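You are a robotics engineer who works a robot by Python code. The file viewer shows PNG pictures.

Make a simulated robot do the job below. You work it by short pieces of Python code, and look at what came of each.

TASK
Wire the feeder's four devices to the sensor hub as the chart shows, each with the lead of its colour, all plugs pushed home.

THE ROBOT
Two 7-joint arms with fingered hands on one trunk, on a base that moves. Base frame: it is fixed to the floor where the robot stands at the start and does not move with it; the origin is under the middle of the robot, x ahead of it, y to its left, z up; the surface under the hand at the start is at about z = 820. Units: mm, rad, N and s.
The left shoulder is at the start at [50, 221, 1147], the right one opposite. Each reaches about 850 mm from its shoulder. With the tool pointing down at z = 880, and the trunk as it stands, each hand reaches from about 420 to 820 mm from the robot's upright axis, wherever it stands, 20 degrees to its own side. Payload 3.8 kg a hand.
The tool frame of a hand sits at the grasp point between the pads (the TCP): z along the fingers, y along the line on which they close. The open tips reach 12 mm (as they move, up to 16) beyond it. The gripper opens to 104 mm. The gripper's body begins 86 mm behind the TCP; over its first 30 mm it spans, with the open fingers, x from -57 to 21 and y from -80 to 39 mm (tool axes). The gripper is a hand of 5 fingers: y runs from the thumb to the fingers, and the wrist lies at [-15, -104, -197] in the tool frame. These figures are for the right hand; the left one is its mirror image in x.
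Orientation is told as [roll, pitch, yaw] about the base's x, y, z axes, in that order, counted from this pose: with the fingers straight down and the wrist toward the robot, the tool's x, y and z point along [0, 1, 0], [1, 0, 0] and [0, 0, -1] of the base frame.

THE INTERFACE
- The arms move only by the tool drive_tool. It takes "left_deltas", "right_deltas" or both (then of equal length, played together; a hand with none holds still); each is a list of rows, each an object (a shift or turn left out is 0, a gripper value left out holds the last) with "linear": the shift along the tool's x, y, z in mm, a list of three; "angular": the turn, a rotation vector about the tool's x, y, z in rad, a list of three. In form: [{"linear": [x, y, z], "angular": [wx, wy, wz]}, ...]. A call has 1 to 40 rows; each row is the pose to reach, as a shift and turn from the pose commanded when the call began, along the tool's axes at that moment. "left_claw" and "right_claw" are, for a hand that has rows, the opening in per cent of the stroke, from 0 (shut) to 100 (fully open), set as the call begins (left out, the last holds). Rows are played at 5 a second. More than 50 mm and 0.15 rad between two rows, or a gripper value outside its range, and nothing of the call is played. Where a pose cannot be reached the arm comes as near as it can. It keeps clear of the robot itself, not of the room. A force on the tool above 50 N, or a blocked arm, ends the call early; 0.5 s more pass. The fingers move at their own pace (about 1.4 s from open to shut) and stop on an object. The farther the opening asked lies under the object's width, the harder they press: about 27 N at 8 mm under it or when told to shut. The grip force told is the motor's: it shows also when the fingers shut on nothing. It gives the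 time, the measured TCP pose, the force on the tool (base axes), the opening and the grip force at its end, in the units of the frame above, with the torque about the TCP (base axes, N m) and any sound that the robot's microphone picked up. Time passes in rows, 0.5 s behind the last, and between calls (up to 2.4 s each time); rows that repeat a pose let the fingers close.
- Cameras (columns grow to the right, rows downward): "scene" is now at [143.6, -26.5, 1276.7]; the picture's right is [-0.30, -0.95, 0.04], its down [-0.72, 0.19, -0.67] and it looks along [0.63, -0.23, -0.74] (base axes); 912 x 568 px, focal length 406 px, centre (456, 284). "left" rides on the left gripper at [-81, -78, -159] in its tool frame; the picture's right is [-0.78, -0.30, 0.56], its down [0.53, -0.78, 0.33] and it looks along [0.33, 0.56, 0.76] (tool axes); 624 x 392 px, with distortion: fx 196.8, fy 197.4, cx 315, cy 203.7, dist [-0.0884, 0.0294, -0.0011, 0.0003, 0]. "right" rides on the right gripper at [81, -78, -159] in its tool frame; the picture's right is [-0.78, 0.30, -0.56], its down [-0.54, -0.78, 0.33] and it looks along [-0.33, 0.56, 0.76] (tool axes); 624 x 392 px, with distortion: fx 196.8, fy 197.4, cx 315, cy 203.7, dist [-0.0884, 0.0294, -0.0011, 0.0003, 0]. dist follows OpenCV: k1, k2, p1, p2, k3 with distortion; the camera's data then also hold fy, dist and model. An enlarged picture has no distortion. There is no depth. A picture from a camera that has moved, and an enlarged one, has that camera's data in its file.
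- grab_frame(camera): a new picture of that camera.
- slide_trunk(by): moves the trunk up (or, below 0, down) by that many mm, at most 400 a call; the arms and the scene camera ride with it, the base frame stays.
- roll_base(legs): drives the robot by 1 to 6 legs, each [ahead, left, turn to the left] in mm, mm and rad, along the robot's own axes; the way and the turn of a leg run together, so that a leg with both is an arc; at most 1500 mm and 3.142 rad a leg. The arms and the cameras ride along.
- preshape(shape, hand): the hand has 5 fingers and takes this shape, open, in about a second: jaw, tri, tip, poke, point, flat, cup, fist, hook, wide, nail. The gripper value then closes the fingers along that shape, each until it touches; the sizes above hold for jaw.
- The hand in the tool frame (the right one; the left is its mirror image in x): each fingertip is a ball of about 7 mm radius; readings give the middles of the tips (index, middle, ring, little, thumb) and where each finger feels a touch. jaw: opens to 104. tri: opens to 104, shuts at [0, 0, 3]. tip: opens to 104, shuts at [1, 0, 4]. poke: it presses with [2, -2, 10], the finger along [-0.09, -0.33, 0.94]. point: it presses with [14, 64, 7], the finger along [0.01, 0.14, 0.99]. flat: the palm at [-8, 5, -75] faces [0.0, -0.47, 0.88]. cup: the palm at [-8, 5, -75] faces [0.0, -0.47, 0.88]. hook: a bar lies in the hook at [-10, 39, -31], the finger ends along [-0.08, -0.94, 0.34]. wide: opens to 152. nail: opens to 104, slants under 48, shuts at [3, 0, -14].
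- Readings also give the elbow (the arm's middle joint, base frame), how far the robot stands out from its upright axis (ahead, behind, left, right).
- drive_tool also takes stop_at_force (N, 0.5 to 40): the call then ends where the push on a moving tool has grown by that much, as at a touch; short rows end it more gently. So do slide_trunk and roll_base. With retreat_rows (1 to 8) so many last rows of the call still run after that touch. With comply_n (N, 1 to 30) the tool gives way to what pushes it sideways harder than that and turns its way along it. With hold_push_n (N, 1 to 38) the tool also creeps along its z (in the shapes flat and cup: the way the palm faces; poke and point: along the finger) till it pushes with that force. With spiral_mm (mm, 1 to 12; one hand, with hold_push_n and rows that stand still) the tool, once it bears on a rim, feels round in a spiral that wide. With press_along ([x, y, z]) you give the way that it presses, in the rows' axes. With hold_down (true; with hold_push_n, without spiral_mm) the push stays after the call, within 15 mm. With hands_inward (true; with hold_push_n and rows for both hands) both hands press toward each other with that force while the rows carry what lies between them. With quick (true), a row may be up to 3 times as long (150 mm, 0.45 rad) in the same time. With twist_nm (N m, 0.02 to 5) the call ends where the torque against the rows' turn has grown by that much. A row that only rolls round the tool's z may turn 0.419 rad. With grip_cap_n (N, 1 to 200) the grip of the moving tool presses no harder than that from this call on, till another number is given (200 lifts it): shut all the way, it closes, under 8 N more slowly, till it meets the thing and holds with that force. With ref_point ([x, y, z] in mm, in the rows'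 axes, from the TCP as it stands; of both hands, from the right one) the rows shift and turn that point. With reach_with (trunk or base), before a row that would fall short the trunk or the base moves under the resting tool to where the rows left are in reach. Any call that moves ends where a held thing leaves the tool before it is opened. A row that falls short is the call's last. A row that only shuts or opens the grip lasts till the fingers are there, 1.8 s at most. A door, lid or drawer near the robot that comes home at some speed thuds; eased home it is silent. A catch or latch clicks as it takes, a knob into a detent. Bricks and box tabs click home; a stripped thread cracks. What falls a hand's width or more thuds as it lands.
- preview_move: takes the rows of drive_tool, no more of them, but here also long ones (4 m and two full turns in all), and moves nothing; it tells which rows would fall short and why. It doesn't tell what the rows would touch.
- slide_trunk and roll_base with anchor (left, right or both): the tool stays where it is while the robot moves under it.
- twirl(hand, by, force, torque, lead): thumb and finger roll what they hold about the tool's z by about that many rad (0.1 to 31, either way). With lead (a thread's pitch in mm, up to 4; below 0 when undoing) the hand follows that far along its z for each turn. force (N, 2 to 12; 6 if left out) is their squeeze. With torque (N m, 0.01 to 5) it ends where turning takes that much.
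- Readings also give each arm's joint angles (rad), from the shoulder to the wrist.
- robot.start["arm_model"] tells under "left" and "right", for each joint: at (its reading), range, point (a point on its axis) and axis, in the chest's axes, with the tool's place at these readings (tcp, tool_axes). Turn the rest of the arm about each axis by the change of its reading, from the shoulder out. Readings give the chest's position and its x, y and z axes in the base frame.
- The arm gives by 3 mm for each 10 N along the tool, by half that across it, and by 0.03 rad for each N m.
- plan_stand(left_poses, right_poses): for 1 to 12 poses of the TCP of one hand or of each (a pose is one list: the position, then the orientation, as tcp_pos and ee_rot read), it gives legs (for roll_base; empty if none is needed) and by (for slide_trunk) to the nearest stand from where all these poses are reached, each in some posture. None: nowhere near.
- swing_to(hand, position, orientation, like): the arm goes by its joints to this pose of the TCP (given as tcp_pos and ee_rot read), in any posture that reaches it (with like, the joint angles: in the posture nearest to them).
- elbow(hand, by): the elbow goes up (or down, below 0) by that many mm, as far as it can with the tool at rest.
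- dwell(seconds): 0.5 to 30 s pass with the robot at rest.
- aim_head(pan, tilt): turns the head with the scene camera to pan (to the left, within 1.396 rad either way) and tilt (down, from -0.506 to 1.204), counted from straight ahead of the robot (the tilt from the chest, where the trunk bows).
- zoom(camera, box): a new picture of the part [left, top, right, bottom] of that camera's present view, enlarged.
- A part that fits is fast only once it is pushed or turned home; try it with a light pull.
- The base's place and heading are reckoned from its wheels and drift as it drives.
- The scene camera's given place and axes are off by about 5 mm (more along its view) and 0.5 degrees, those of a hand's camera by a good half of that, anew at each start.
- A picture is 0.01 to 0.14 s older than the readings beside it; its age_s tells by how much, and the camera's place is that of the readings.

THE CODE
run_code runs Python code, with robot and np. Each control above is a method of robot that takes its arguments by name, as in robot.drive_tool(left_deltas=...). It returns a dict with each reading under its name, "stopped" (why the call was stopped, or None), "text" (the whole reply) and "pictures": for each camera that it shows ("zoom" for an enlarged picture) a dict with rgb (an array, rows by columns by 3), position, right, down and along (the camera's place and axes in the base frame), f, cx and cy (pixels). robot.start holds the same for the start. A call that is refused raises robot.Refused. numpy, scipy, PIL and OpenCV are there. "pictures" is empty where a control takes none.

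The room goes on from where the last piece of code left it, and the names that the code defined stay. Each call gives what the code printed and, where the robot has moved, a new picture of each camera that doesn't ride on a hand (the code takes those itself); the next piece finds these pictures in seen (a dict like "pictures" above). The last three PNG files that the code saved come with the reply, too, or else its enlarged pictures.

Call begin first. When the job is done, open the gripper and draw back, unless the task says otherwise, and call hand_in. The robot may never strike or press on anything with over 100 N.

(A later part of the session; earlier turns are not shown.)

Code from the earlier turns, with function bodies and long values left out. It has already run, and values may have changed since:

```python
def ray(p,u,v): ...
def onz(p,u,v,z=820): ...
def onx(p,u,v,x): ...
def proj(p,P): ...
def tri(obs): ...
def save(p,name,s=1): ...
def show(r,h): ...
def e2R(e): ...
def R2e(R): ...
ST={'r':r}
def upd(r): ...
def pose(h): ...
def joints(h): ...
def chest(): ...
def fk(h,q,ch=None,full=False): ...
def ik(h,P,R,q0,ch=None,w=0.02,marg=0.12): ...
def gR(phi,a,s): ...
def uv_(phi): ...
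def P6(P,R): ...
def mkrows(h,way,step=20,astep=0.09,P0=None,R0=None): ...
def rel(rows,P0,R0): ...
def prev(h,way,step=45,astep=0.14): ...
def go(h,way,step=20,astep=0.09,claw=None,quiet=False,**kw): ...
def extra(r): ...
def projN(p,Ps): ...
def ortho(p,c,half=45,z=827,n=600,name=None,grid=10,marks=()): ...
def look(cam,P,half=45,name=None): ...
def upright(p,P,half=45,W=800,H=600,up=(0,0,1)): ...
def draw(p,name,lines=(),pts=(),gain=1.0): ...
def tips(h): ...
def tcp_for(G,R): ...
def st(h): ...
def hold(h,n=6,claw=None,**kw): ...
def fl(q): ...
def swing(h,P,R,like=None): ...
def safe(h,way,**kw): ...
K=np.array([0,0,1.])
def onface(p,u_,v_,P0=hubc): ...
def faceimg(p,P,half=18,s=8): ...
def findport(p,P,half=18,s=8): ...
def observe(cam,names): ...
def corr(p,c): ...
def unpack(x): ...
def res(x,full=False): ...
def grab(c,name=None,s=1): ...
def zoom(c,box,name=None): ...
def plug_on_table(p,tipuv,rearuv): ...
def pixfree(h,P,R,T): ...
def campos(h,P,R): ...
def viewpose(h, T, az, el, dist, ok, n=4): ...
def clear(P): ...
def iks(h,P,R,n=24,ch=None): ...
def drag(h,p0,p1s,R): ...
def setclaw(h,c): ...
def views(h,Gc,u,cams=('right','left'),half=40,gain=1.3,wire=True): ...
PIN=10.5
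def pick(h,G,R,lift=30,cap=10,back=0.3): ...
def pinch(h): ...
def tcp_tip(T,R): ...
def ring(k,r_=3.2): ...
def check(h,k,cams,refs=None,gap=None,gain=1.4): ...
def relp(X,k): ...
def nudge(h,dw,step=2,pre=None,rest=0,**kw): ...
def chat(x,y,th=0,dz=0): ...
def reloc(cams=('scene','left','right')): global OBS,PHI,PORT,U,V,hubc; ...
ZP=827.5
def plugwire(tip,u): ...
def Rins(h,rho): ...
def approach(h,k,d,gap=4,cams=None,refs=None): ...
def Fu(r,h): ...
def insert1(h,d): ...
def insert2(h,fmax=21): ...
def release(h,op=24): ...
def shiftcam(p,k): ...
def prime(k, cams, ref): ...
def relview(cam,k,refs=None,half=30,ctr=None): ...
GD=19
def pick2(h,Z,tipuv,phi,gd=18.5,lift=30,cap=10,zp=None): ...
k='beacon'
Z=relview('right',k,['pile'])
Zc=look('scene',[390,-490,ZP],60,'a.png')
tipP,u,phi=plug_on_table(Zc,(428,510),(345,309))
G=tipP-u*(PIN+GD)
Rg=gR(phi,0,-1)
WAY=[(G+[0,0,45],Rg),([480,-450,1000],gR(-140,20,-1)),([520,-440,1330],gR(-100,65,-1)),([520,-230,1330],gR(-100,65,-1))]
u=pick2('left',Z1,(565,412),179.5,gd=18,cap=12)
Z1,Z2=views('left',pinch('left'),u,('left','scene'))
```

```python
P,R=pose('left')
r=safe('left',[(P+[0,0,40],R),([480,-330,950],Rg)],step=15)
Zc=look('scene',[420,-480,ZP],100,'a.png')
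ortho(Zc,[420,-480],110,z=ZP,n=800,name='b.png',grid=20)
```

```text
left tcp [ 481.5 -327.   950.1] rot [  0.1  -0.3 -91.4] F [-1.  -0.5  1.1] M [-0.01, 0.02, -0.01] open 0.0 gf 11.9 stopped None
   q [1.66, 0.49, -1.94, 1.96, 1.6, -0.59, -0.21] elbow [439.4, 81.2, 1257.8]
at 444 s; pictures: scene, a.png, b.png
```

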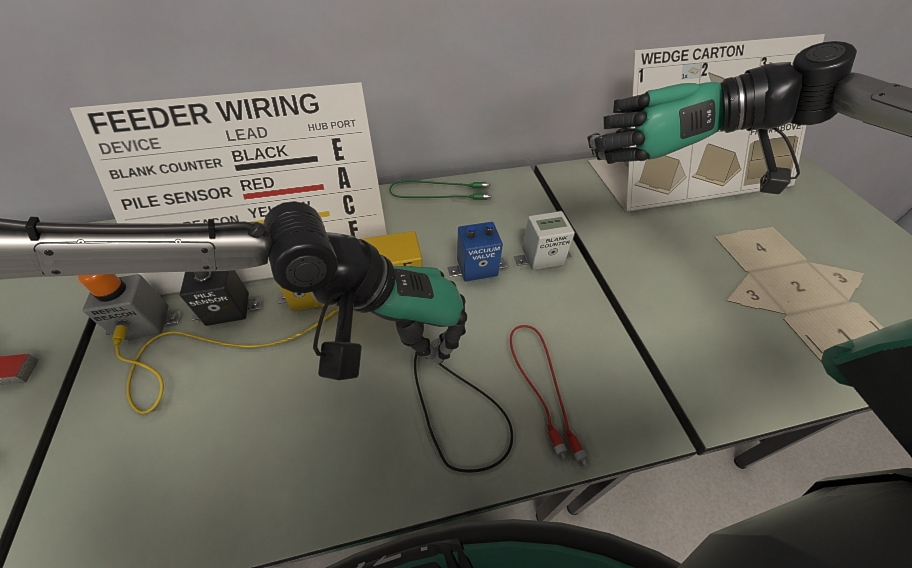

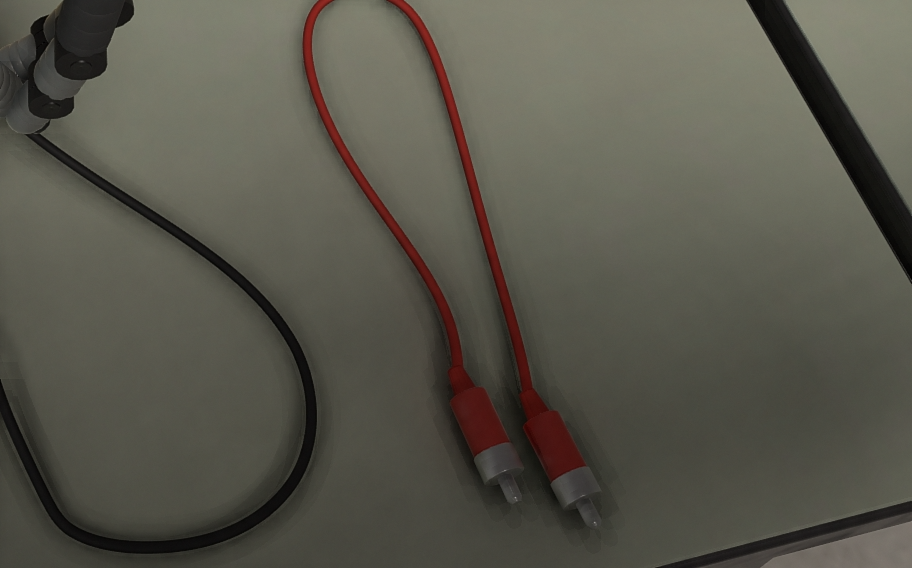

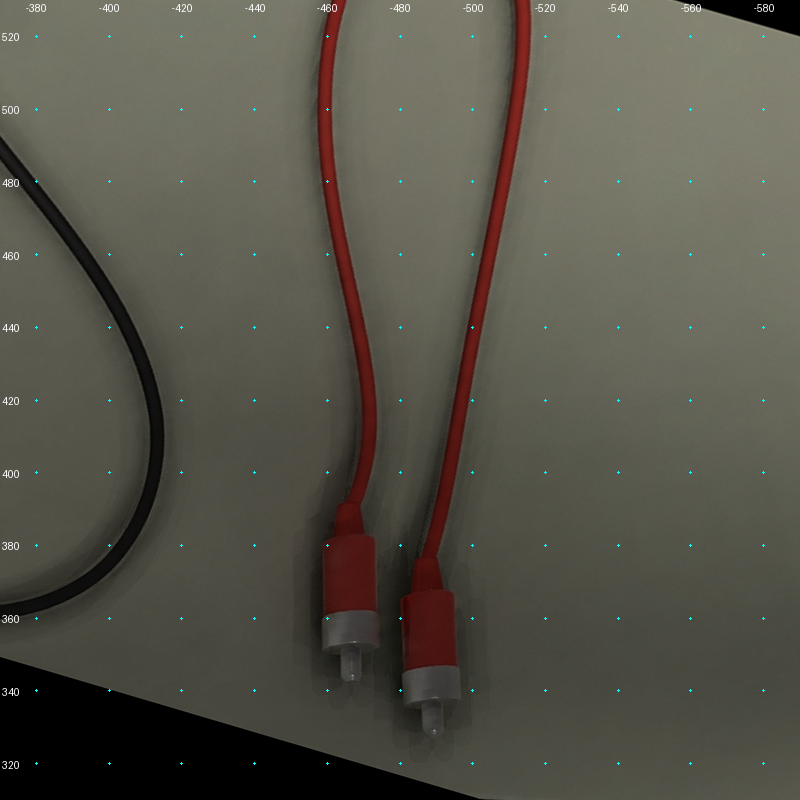

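```python
setclaw('left',3)
r=safe('left',[([465,-483,880],Rg),([465,-483,843],Rg)],step=15)
r=go('left',[([465,-483,824],Rg)],step=1.5,stop_at_force=2,quiet=True);show(r,'left');st('left')
zt=pose('left')[0][2]
r=safe('left',[([470,-560,zt],Rg)],step=4,stop_at_force=10)
P,R=pose('left')
r=go('left',[(P+[0,8,3],Rg),(P+[0,15,50],Rg),([480,-330,950],Rg)],step=12)
Zc=look('scene',[420,-480,ZP],100,'a.png')
```

```text
left tcp [ 465.5 -484.1  842.2] rot [ -0.1   0.1 -91.6] F [0.  0.  0.5] M [0.01, -0.03, 0.0] open 2.9 gf 0.1 stopped None
   q [1.27, -0.05, -1.87, 1.37, 1.36, -0.6, -0.14] elbow [439.0, -73.6, 1154.1]
left tcp [ 463.5 -485.2  832.1] rot [ -0.1   0.1 -91.6] F [-0.9 -0.4  0.8] M [-0.01, 0.0, 0.0] open 4.3 gf 0.0 stopped stopped in row 11 (left hand): the force on the tool changed by as much as was asked; the commanded pose now lies on the row's line, as far along as the tool got
   tips [-8.7  8.7  3.8] [ 0.4 -9.6  2.8] touch [None, None, None, None, [-4.3, -13.3, 11.8]] open 4.3 gf 0.0
left tcp [ 472.1 -557.9  832.5] rot [ -0.1   0.1 -91.6] F [0.1 2.1 4.1] M [0.07, 0.03, -0.02] open 3.0 gf 0.0 stopped None
   q [1.01, -0.31, -1.6, 0.95, 1.24, -0.77, -0.38] elbow [385.5, -150.8, 1109.3]
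left tcp [ 478.7 -331.2  948.1] rot [  0.5  -0.1 -91.6] F [ 0.7  0.5 -0.4] M [0.0, 0.03, 0.01] open 2.7 gf 0.1 stopped None
at 461 s; pictures: scene, a.png
```

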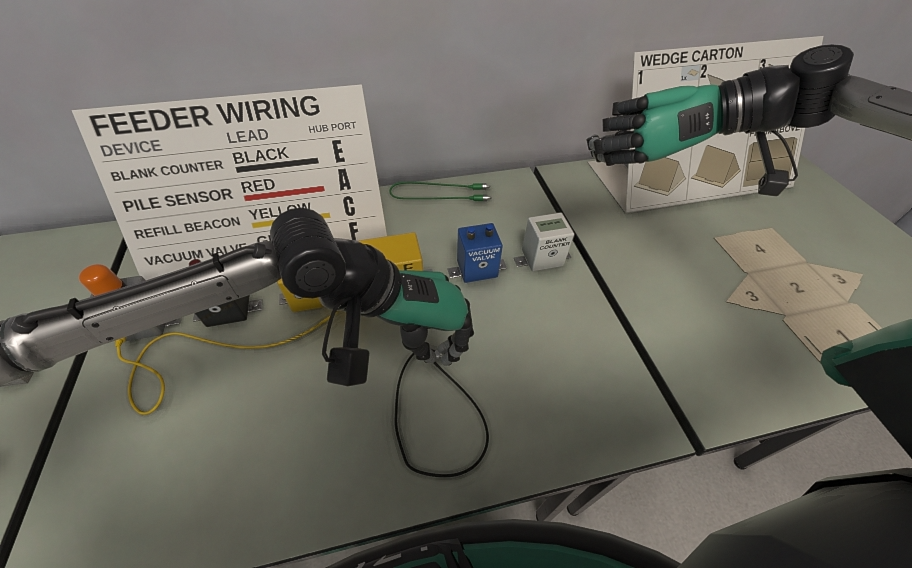

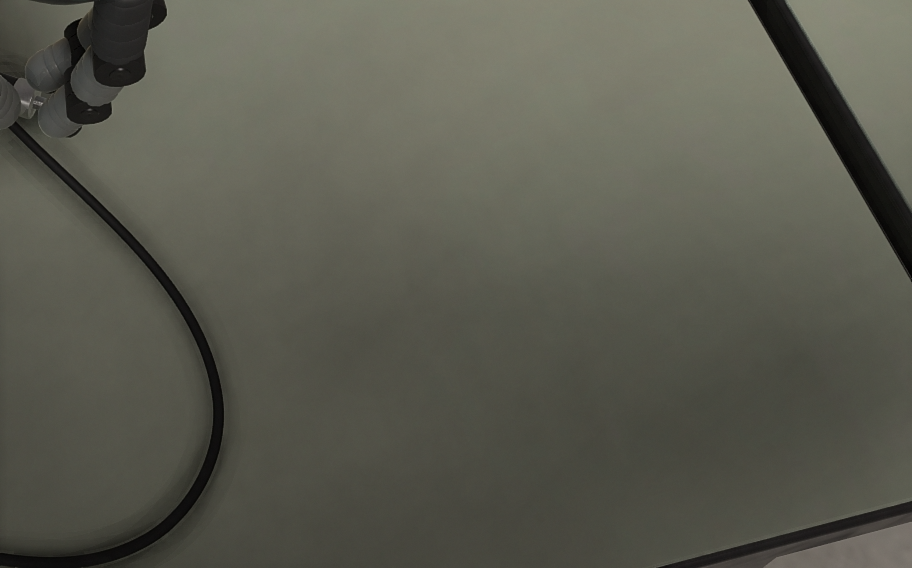

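```python
print(r.get('heard'),r['left_fingertips'],r.get('left_touch'))
grab('left','a.png',1.5);grab('right','b.png',1.5)
upd(robot.aim_head(pan=-0.3,tilt=1.2))
```

```text
thud, thud [[-8.7, 8.7, 3.8], [10.2, 9.4, 3.4], [24.6, -7.4, -56.0], [36.0, -8.3, -62.1], [0.8, -9.6, 2.7]] None
at 462 s; pictures: scene, a.png, b.png
```

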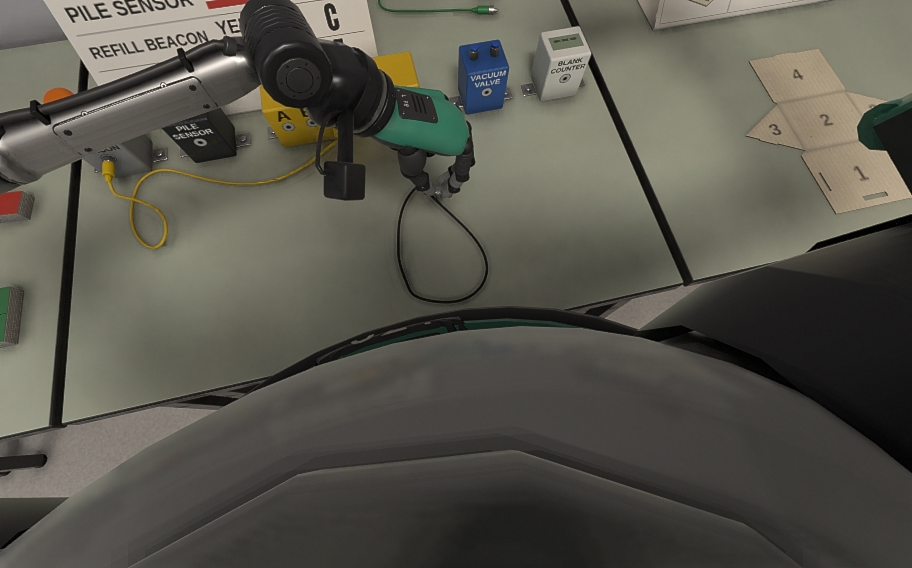

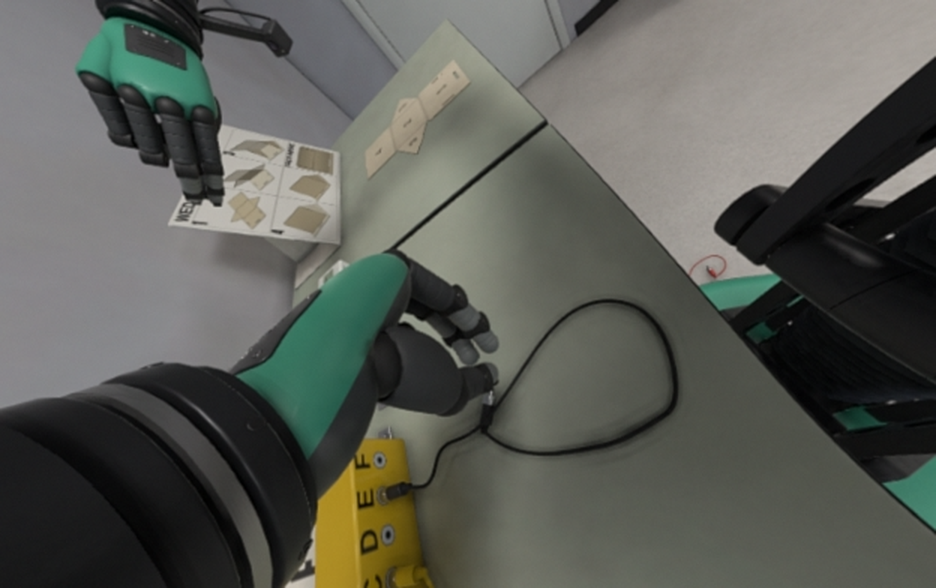

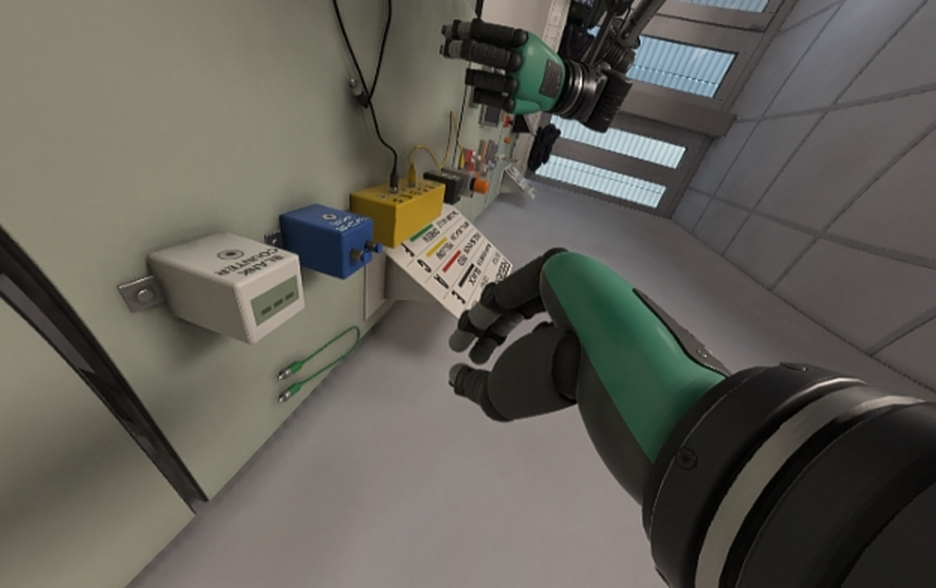

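```python
Lf=grab('left');print(onz(Lf,712/1.5,270/1.5,5),onz(Lf,690/1.5,275/1.5,5))
Zf=zoom('left',[422,147,526,212],'a.png')
for z in [11,30,60,100,150,200]:
    for h,sy in [('right',-1),('left',1)]:
        out=[]
        for e in ([0,0,0],[0,-0.64,0],[0,-0.64,1.57*sy*-1]):
            o=robot.plan_stand(**{h+'_poses':[[300,-257+sy*420,z]+e]});out.append((o['legs'],o['by']))
        print(z,h,out)
print(ST['r']['trunk travel left (down, up)'])
```

```text
[  28.8 -607.2    5. ] [  86.7 -631.8    5. ]
11 right [(None, None), (None, None), (None, None)]
11 left [(None, None), (None, None), (None, None)]
30 right [(None, None), (None, None), (None, None)]
30 left [(None, None), (None, None), (None, None)]
60 right [(None, None), (None, None), (None, None)]
60 left [(None, None), (None, None), (None, None)]
100 right [(None, None), (None, None), (None, None)]
100 left [(None, None), (None, None), (None, None)]
150 right [([[-75.0, -150.0, 0.0]], -300.0), (None, None), (None, None)]
150 left [([[-75.0, 150.0, 0.0]], -300.0), (None, None), (None, None)]
200 right [([[-75.0, -150.0, 0.0]], -300.0), (None, None), (None, None)]
200 left [([[-75.0, 150.0, 0.0]], -300.0), (None, None), (None, None)]
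[-334.0, 122.0]
at 462 s; pictures: scene, a.png
```

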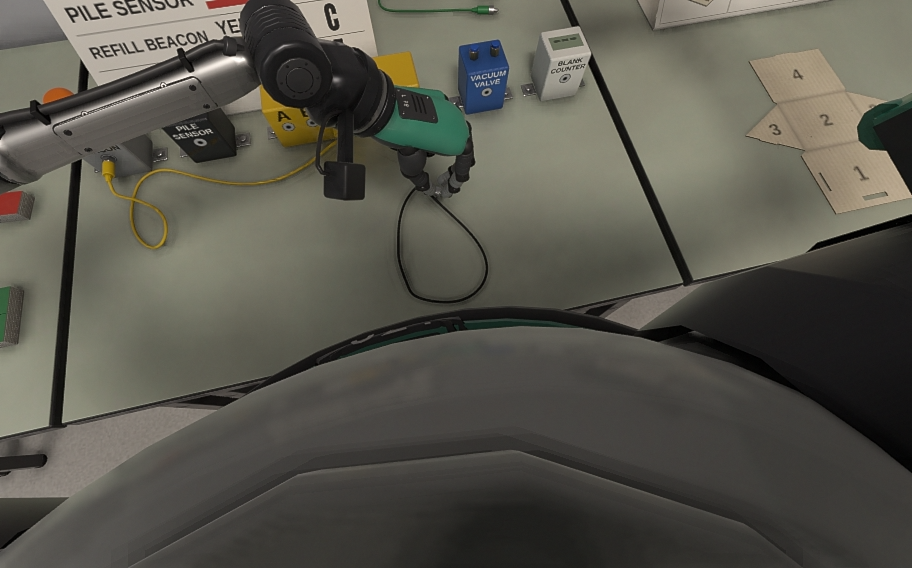

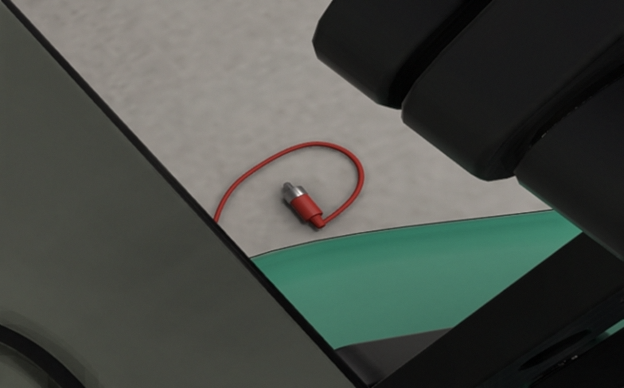

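```python
def lowest(h,e,zs=(140,120,100,90,80,70,60,50,40,30,20,11)):
    last=None
    for z in zs:
        o=robot.plan_stand(**{h+'_poses':[[300,-257+(-420 if h=='right' else 420),z]+list(e)]})
        if o['legs'] is None: break
        last=(z,o['legs'],o['by'])
    return last
for pitch in [0.25,0.485,0.7]:
    for yaw in [-1.57,0,1.57]:
        print(pitch,yaw,lowest('right',[0,pitch,yaw]))
q=np.array([0,0,0,0.035,0,0,0.]);P,R,pts=fk('right',q,(np.zeros(3),np.eye(3)),True);print(pts,P,np.linalg.norm(pts[5]-pts[1]),np.linalg.norm(P-pts[5]))
print(max(np.linalg.norm(np.subtract(*fk('right',np.array([0,0,0,a,0,0,0.]),None,True)[2][[5,1]])) for a in np.linspace(0.035,0.6,20)))
```

```text
0.25 -1.57 (120, [[-75.0, -150.0, 0.0]], -300.0)
0.25 0 (120, [[-75.0, -150.0, 0.0]], -300.0)
0.25 1.57 (120, [[-150.0, -525.0, 0.0], [0.0, 0.0, 1.047]], -300.0)
0.485 -1.57 (120, [[-75.0, -150.0, 0.0]], -300.0)
0.485 0 (120, [[-75.0, -150.0, 0.0]], -300.0)
0.485 1.57 (120, [[-150.0, -225.0, 0.0], [0.0, 0.0, 0.262]], -300.0)
0.7 -1.57 (120, [[-75.0, -150.0, 0.0]], -300.0)
0.7 0 (120, [[-150.0, -300.0, 0.0], [0.0, 0.0, 0.524]], -300.0)
0.7 1.57 (120, [[-150.0, -225.0, 0.0], [0.0, 0.0, 0.524]], -300.0)
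[[  39.7 -152.     0.2]
 [  39.7 -221.     0.2]
 [  39.7 -221.   -87.4]
 [  69.4 -221.1 -291.8]
 [  43.6 -221.1 -397.7]
 [  51.4 -221.1 -620.6]
 [  53.4 -221.1 -675.6]] [  23.9 -206.1 -842.1] 620.922113309336 223.7283229969893
622.7763546357357
at 462 s; pictures: scene
```

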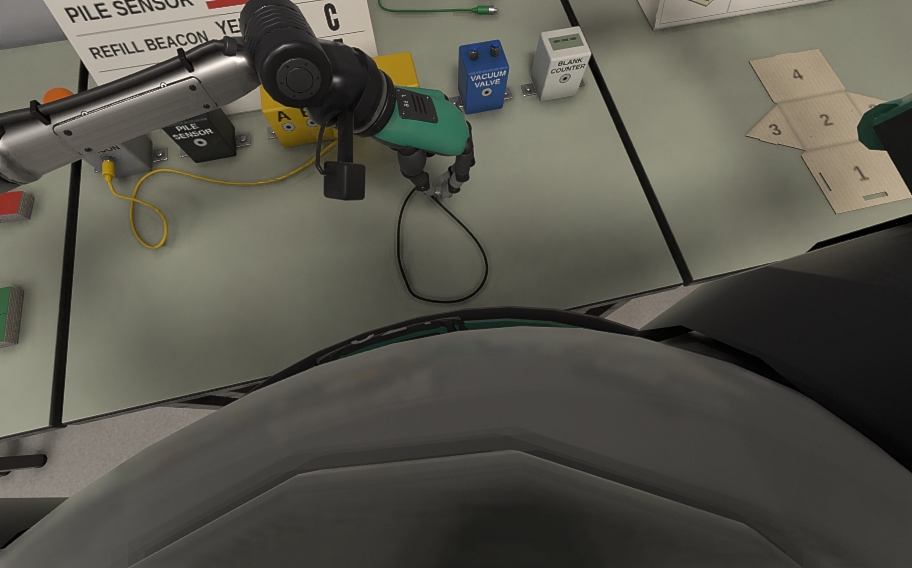

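```python
upd(robot.aim_head(pan=-0.3,tilt=0.8))
Rv=gR(0,-15,-1)
r=safe('right',[([520,-680,1060],gR(0,20,-1)),([200,-760,980],Rv)],step=25,astep=0.1)
Rf=grab('right','a.png',1.5)
Zf=look('right',[120,-580,5],260,'b.png')
```

```text
right tcp [ 200.4 -759.6  979.6] rot [15.   0.  89.7] F [ 0.  -0.7  1.2] M [0.03, 0.01, -0.02] open 6.7 gf 0.0 stopped None
   q [0.88, 2.26, -1.59, 1.89, 2.34, -1.43, -2.16] elbow [49.1, -720.1, 1366.5]
at 468 s; pictures: scene, a.png, b.png
```

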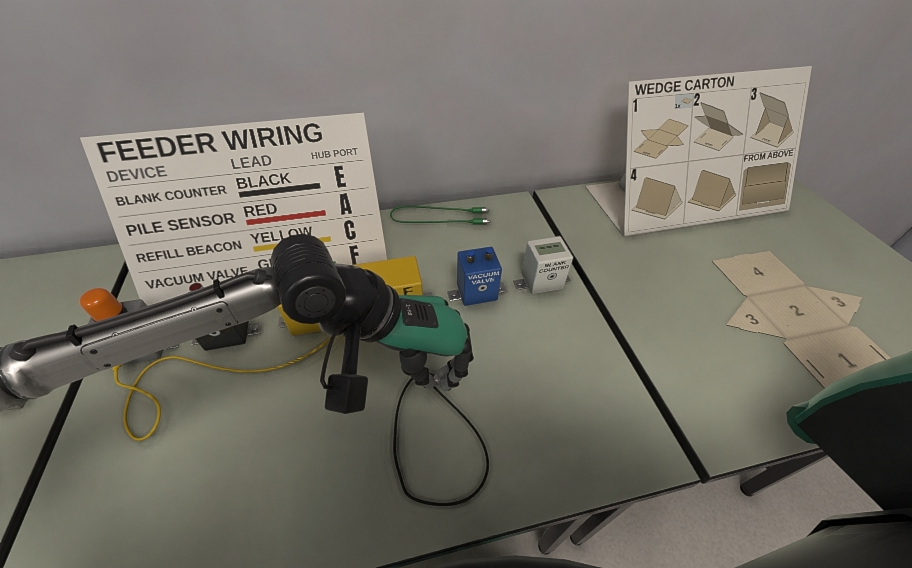

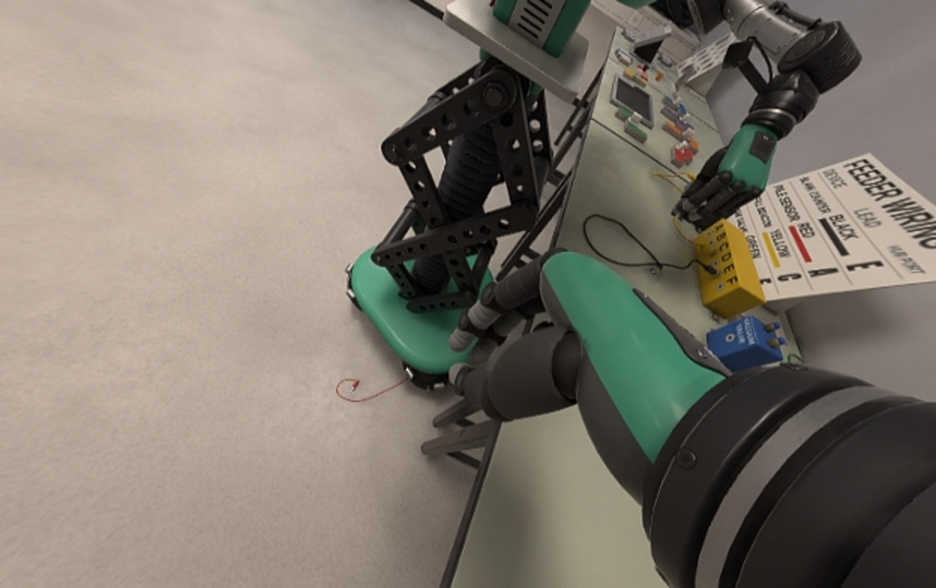

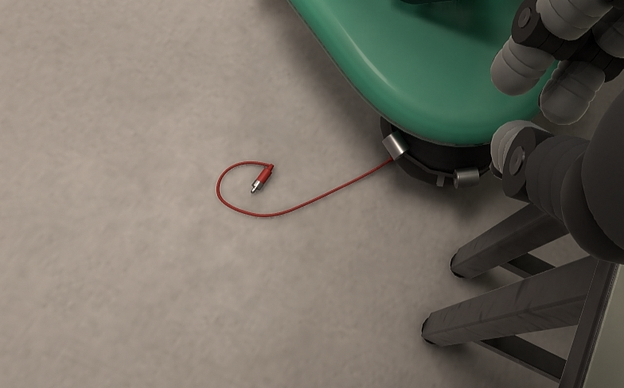

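```python
r=safe('left',[([560,0,1020],gR(-120,0,-1))],step=25)
way=[([-60,-760,800],gR(-30,10,-1))]
print(prev('right',way))
if prev('right',way).startswith('every'):
    go('right',way,step=25);grab('right','a.png',1.5);Zf=look('right',[200,-520,5],150,'b.png')
Zc=look('scene',[550,-330,ZP],60,'c.png')
```

```text
left tcp [ 559.6    1.3 1019.8] rot [ -0.3   0.3 -29.8] F [-0.1  0.4  0.5] M [-0.02, -0.01, -0.02] open 2.7 gf 0.0 stopped None
   q [1.16, 1.52, -1.25, 2.22, 1.32, -0.85, 0.25] elbow [212.6, 254.0, 1252.2]
right hand would fall short: row 8 (row 8: joint 2, 3, 7 at its end (1 is at the shoulder); short by 27.0 mm and 0.052 rad; another posture of the arm reaches the last pose; with reach_with the robot looks for a place from which the rows are in reach)
right fingertips at the last pose, as now bent (base frame): [[-62.0, -749.0, 795.0], [-46.0, -757.0, 798.0], [-50.0, -775.0, 859.0], [-42.0, -780.0, 868.0], [-64.0, -770.0, 797.0]]
at 471 s; pictures: scene, c.png
```

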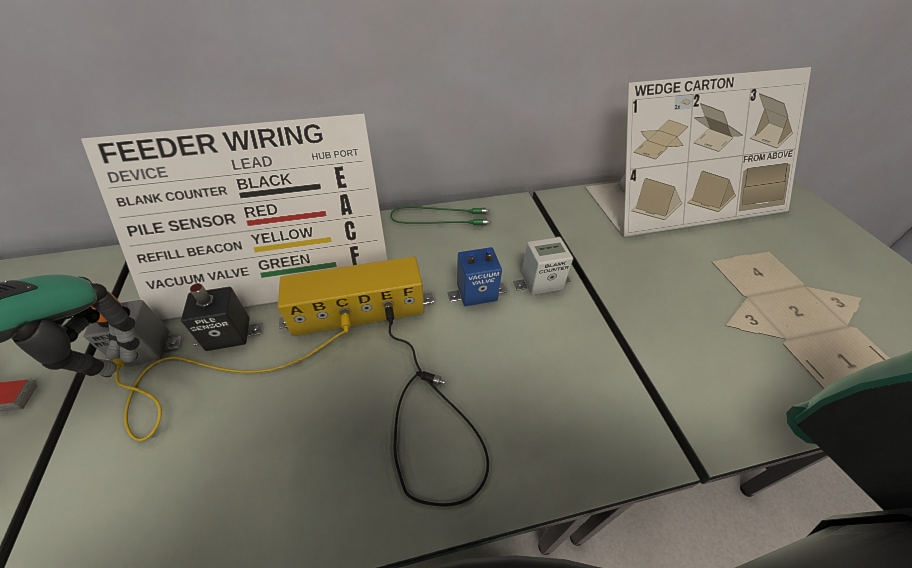

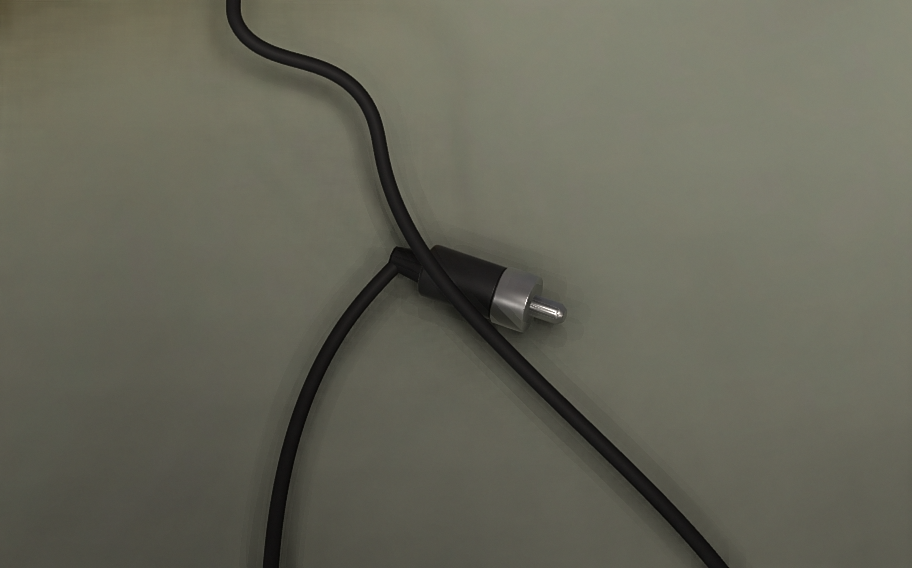

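```python
print([onz(Zc,u_,v_,824) for u_,v_ in [(556,313),(397,260),(490,335),(600,443),(715,562),(300,420)]])
Rs=gR(180,0,1)
r=safe('right',[([300,-700,1020],Rs),([480,-450,960],Rs),([487,-395,880],Rs),([487,-395,843],Rs)],step=25,claw=3)
r=go('right',[([487,-395,824],Rs)],step=1.5,stop_at_force=2,quiet=True);show(r,'right');st('right')
zt=pose('right')[0][2]
Z1=upright(look('right',[510,-360,ZP],90),[510,-360,ZP],70);save(Z1,'a.png')
```

```text
[array([ 536.9, -354. ,  824. ]), array([ 563.6, -317.7,  824. ]), array([ 535.6, -335.9,  824. ]), array([ 499. , -354.9,  824. ]), array([ 461.7, -373.1,  824. ]), array([ 526.2, -284. ,  824. ])]
right tcp [ 484.9 -393.3  845.1] rot [ 0.2  0.1 90.4] F [-0.1 -0.6 -0.6] M [0.01, 0.01, 0.0] open 2.8 gf 0.0 stopped None
   q [0.75, 1.09, -1.25, 1.94, 1.58, -0.85, -0.97] elbow [280.6, -722.0, 1146.3]
right tcp [ 486.7 -392.9  832.8] rot [ 0.1  0.1 90.4] F [ 0.5 -0.2  0.9] M [-0.02, 0.0, -0.02] open 2.9 gf 0.1 stopped stopped in row 10 (right hand): the force on the tool changed by as much as was asked; the commanded pose now lies on the row's line, as far along as the tool got
   tips [8.4 8.4 4.4] [ -0.3 -10.    2.5] touch [None, None, None, None, [3.4, -12.9, 12.0]] open 2.9 gf 0.1
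at 479 s; pictures: scene, a.png
```

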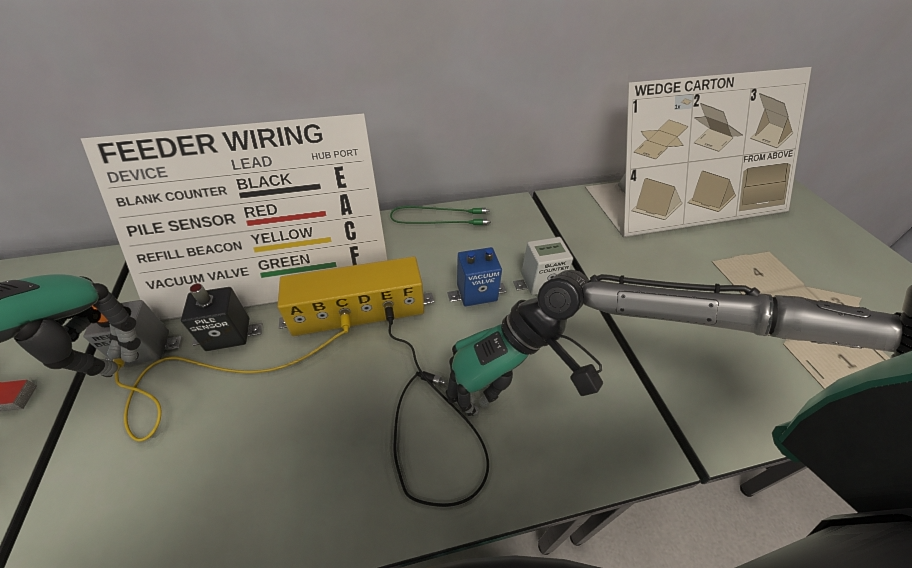

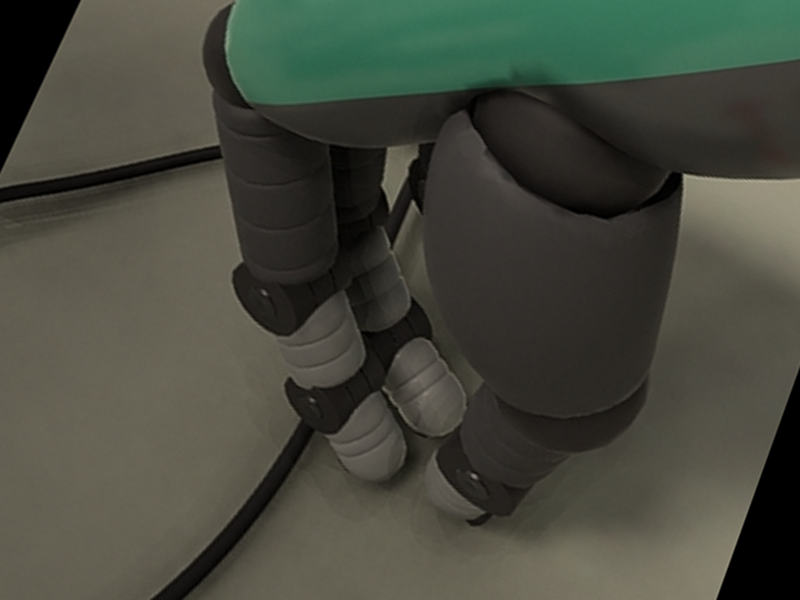

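```python
r=safe('right',[([490,-315,zt+0.5],Rs)],step=3,stop_at_force=8)
r=go('right',[([484,-345,zt+1.5],Rs),([482,-352,zt+25],Rs)],step=4);print(r.get('heard'))
Z1=upright(look('right',[510,-330,ZP],110),[510,-330,ZP],80);save(Z1,'a.png')
```

```text
right tcp [ 489.2 -316.5  835.3] rot [ 0.1 -0.4 89.8] F [ 0.5 -0.1  1.9] M [-0.02, 0.04, -0.01] open 4.7 gf 0.1 stopped None
   q [0.77, 0.87, -1.29, 1.89, 1.39, -0.85, -0.76] elbow [316.6, -678.3, 1111.3]
right tcp [ 484.2 -352.4  855.1] rot [-0.3  0.  89.7] F [ 0.3  0.  -0.8] M [0.02, -0.02, -0.05] open 5.9 gf 0.0 stopped None
None
at 488 s; pictures: scene, a.png
```

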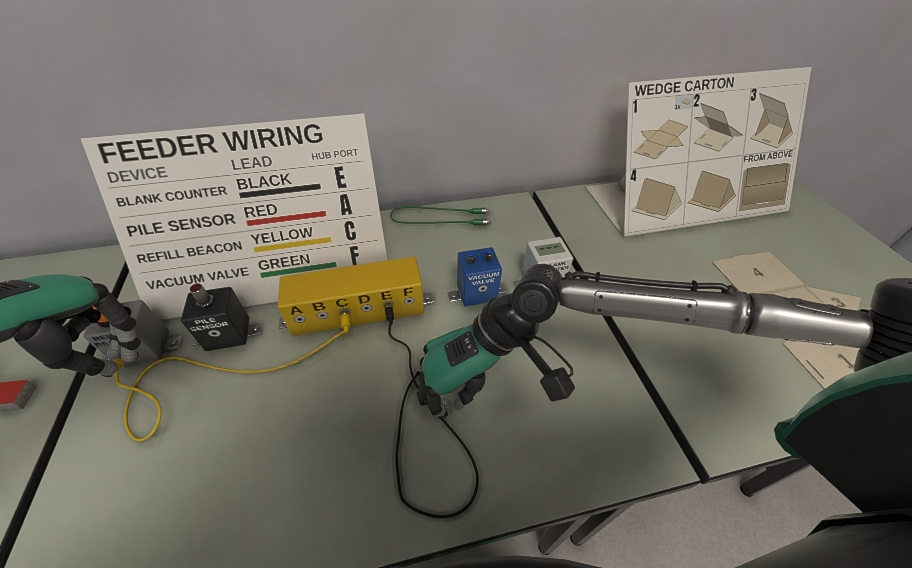

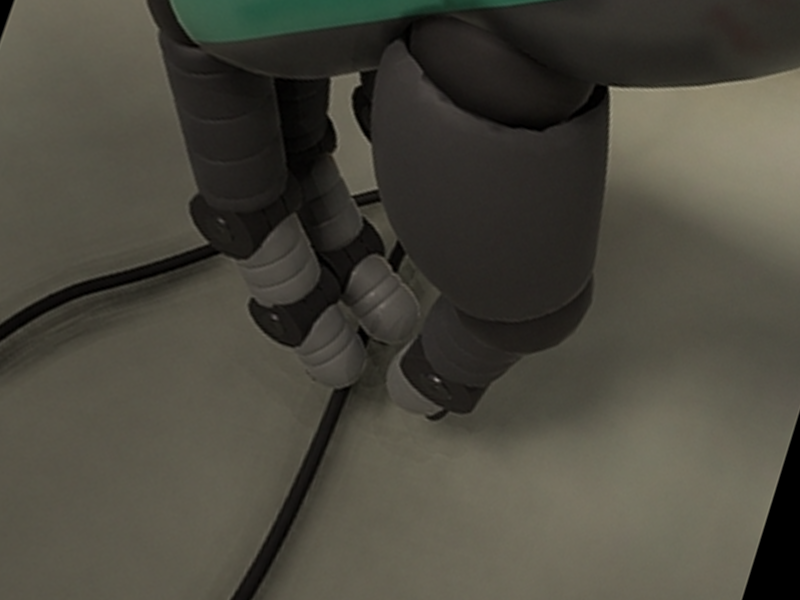

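```python
r=go('right',[([484,-370,900],Rs),([500,-520,980],Rs)],step=15);print(r.get('heard'))
Zc=look('scene',[540,-330,ZP],60,'c.png')
```

```text
right tcp [ 499.2 -518.3  980.6] rot [ 0.2  0.4 90.2] F [-0.6  0.6  0.3] M [0.0, 0.0, -0.04] open 5.9 gf 0.0 stopped None
None
at 492 s; pictures: scene, c.png
```

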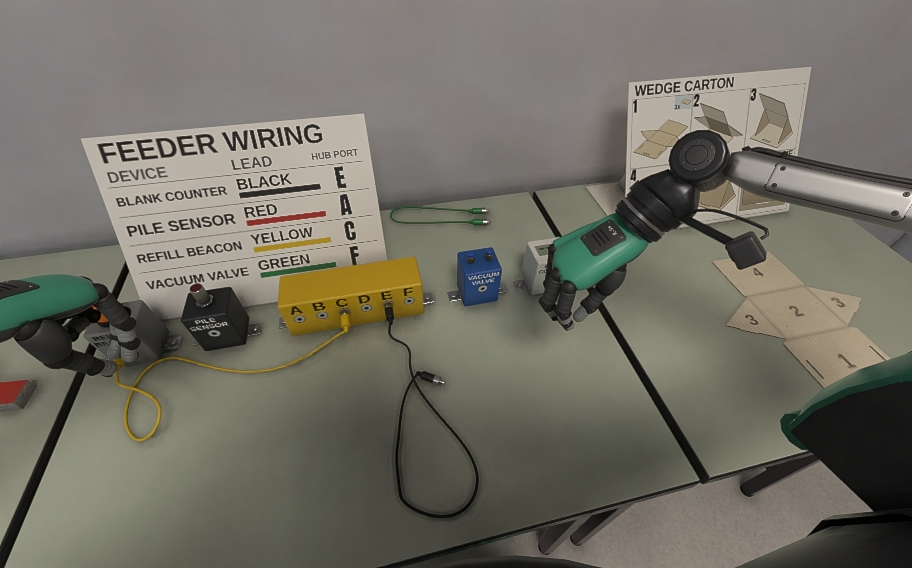

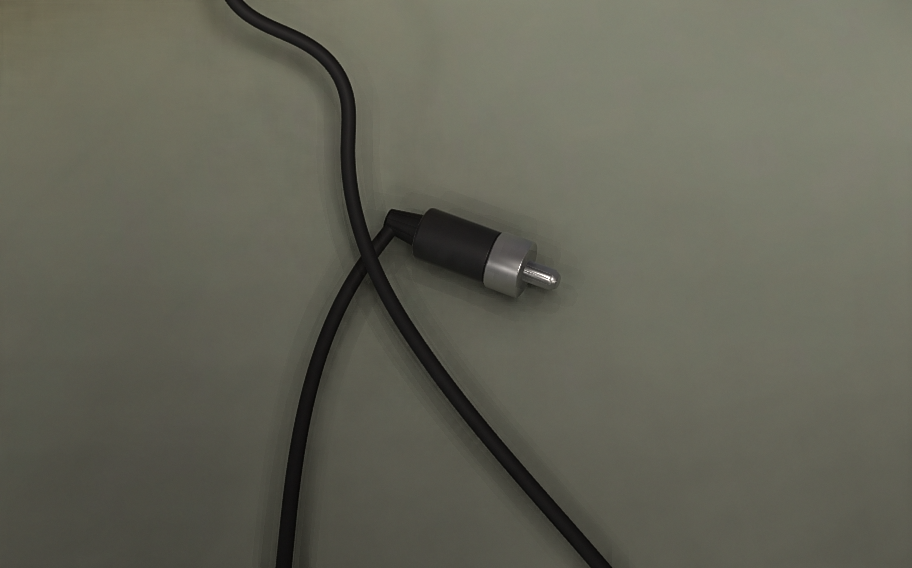

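```python
tipP,u,phi=plug_on_table(Zc,(550,279),(392,221))
G=tipP-u*(PIN+16);Rg=gR(phi,0,-1)
setclaw('right',19)
r=safe('right',[([520,-400,930],gR(-60,0,-1)),(tcp_for(G+[0,0,50],Rg),Rg),(tcp_for(G+[0,0,20],Rg),Rg)],step=20,astep=0.12)
GD=16
Z1,Z2=views('right',G,u,('right','scene'))
GD=19
```

```text
tipball [ 534.5 -353.4  827.5] len 45.1 phi -128.2
right tcp [ 551.4 -333.9  853.3] rot [  0.2  -0.2 -38. ] F [0.6 0.  0.3] M [0.0, -0.01, 0.0] open 21.8 gf 0.2 stopped None
   q [0.62, 0.48, -1.19, 1.91, 0.07, -1.83, 1.76] elbow [324.5, -585.9, 1037.7]
at 498 s; pictures: scene, a.png, b.png
```

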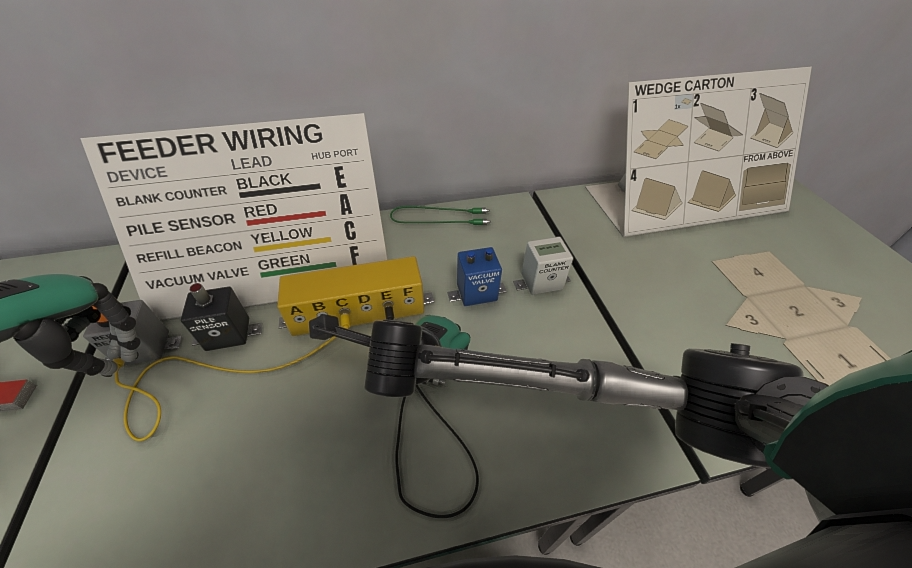

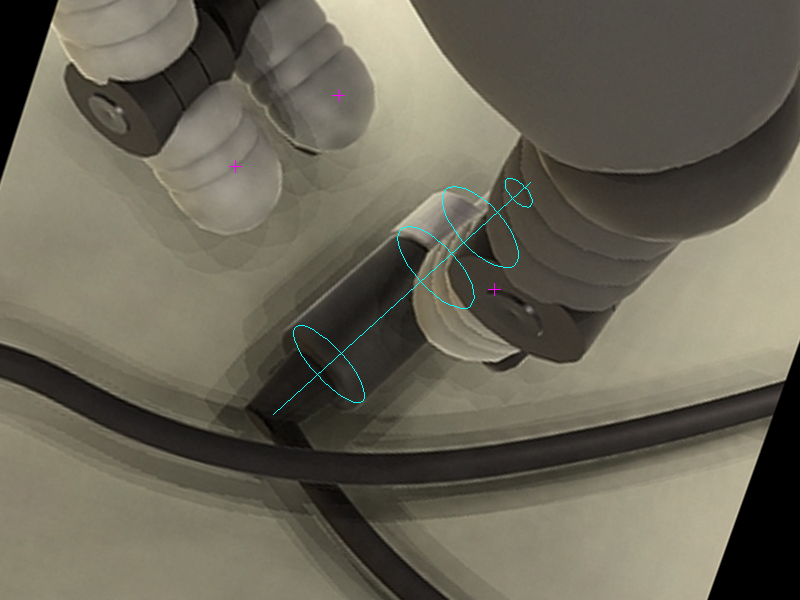

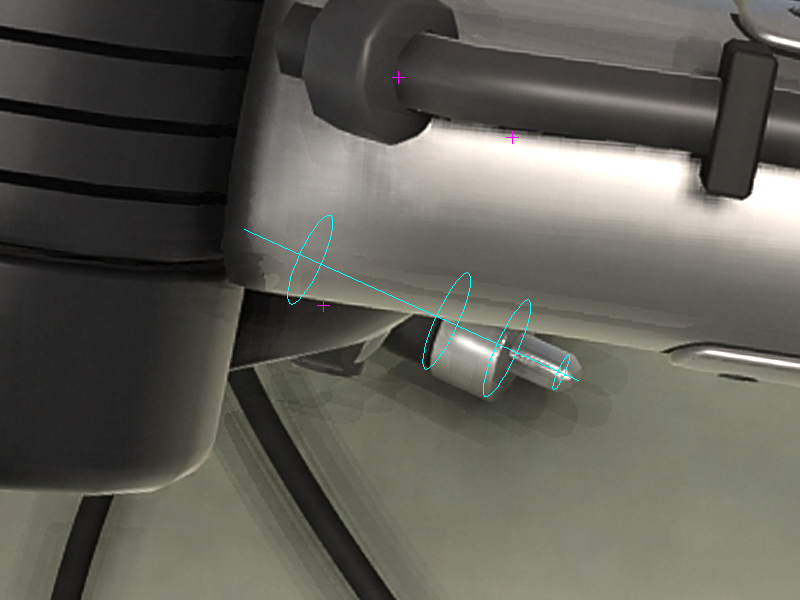

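```python
def down(h,G,R,f=1.5):
    P,R0=pose(h);d=tcp_for(G,R)-P;print('G',G,'delta',d)
    up=P+[d[0],d[1],0];mid=P+[d[0],d[1],min(0,d[2]+9)]
    rows=mkrows(h,[(up,R),(up,R),(mid,R)],3)+mkrows(h,[(P+[d[0],d[1],d[2]-4],R)],1.2,P0=mid,R0=R)
    r=upd(robot.drive_tool(**{h+'_deltas':rel(rows,P,R0)},stop_at_force=f));show(r,h);st(h)
    print('   off',pose(h)[0]-tcp_for(G,R))
    t=[x for x in (r.get(h+'_touch') or []) if x]
    return pose(h)[0][2]<G[2]+7.5 and all(x[2]>9.5 for x in t)
def grip(h,lift=30,cap=10):
    r=hold(h,10,0,grip_cap_n=cap);st(h)
    t=r.get(h+'_touch') or [None]*5
    if not(t[0] and t[1] and t[4] and max(t[0][2],t[1][2],t[4][2])<6.3): raise SystemExit('poor grip')
    P,R0=pose(h);r=upd(robot.drive_tool(**{h+'_deltas':rel(mkrows(h,[(P+K*lift,R0)],5),P,R0)}));st(h);print(r['stopped'],r.get('heard'))
G=G+[0.6,0.8,0]
if down('right',G,Rg): grip('right',lift=20)
Z1,Z2=views('right',pinch('right'),u,('right','scene'),wire=False,half=60)
```

```text
G [ 549.9 -333.7  827.5] delta [ -1.5   0.2 -22.6]
right tcp [ 549.9 -333.4  831.6] rot [  0.2   0.3 -38.5] F [ 0.  -0.1 -0.7] M [-0.02, 0.01, 0.01] open 18.1 gf 6.5 stopped stopped in row 15 (right hand): the force on the tool changed by as much as was asked; the commanded pose now lies on the row's line, as far along as the tool got
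   tips [ 8.  14.8  2.8] [  0.7 -11.8   1.7] touch [[9.0, 9.0, 4.2], [-8.9, 8.5, 3.7], None, None, [0.0, -5.2, 3.1]] open 18.1 gf 6.5
   off [-0.   0.3  0.9]
at 501 s; pictures: scene, a.png, b.png
```

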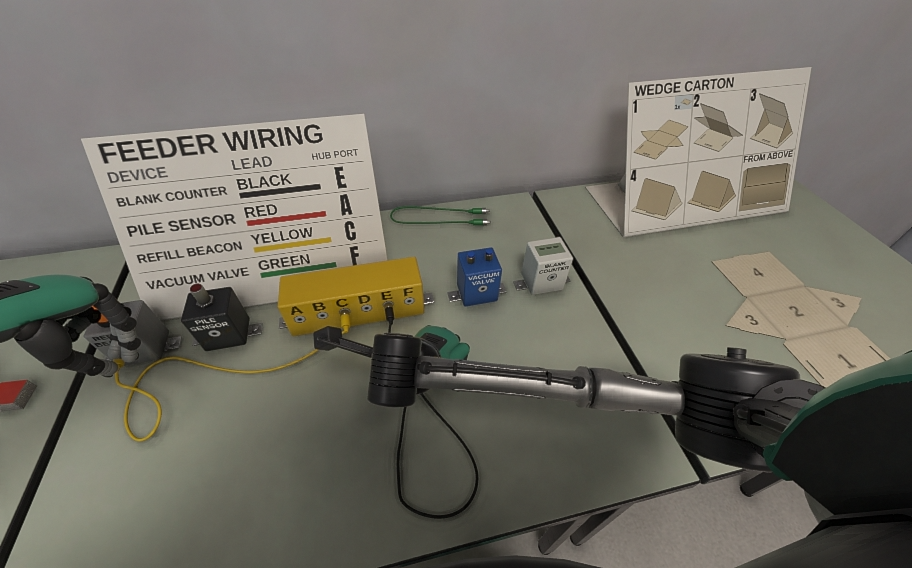

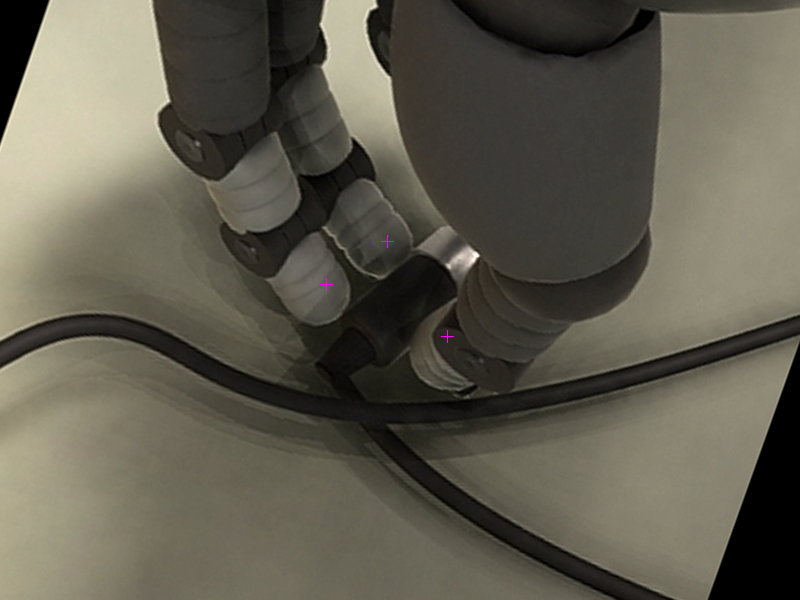

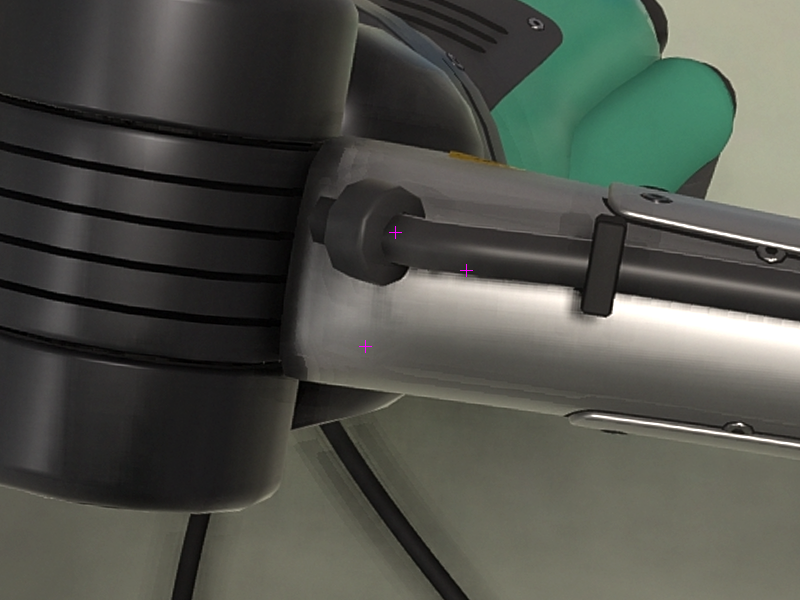

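```python
grip('right',lift=15)
Rp=gR(10,0,-1)
r=safe('right',[([530,-390,855],gR(-110,0,-1)),([530,-500,865],gR(-50,0,-1)),([575,-545,850],Rp)],step=8,astep=0.08);st('right');print(r.get('heard'))
```

```text
tips [ 8.2 13.6  2.8] [  1.3 -10.6   2.4] touch [[8.2, 8.9, 4.1], [-8.9, 7.7, 3.9], None, None, [-0.4, -5.0, 3.2]] open 15.1 gf 10.6
   tips [ 8.2 13.6  2.8] [  1.3 -10.6   2.4] touch [[8.3, 9.2, 4.1], [-8.7, 8.4, 4.4], None, None, [-0.2, -5.0, 3.7]] open 15.1 gf 10.0
None None
right tcp [ 574.8 -547.7  851. ] rot [-0.1  0.1 99.8] F [-0.6 -0.5  0.2] M [-0.03, 0.0, 0.0] open 14.7 gf 9.6 stopped None
   q [0.91, 1.05, -1.23, 1.38, 1.98, -1.22, -1.67] elbow [305.4, -715.4, 1160.8]
   tips [ 8.2 13.6  2.8] [  0.1 -10.8   2.2] touch [[8.2, 8.3, 4.0], [-9.3, 7.9, 3.5], None, None, [0.2, -5.1, 3.3]] open 14.7 gf 9.6
None
at 512 s; pictures: scene
```

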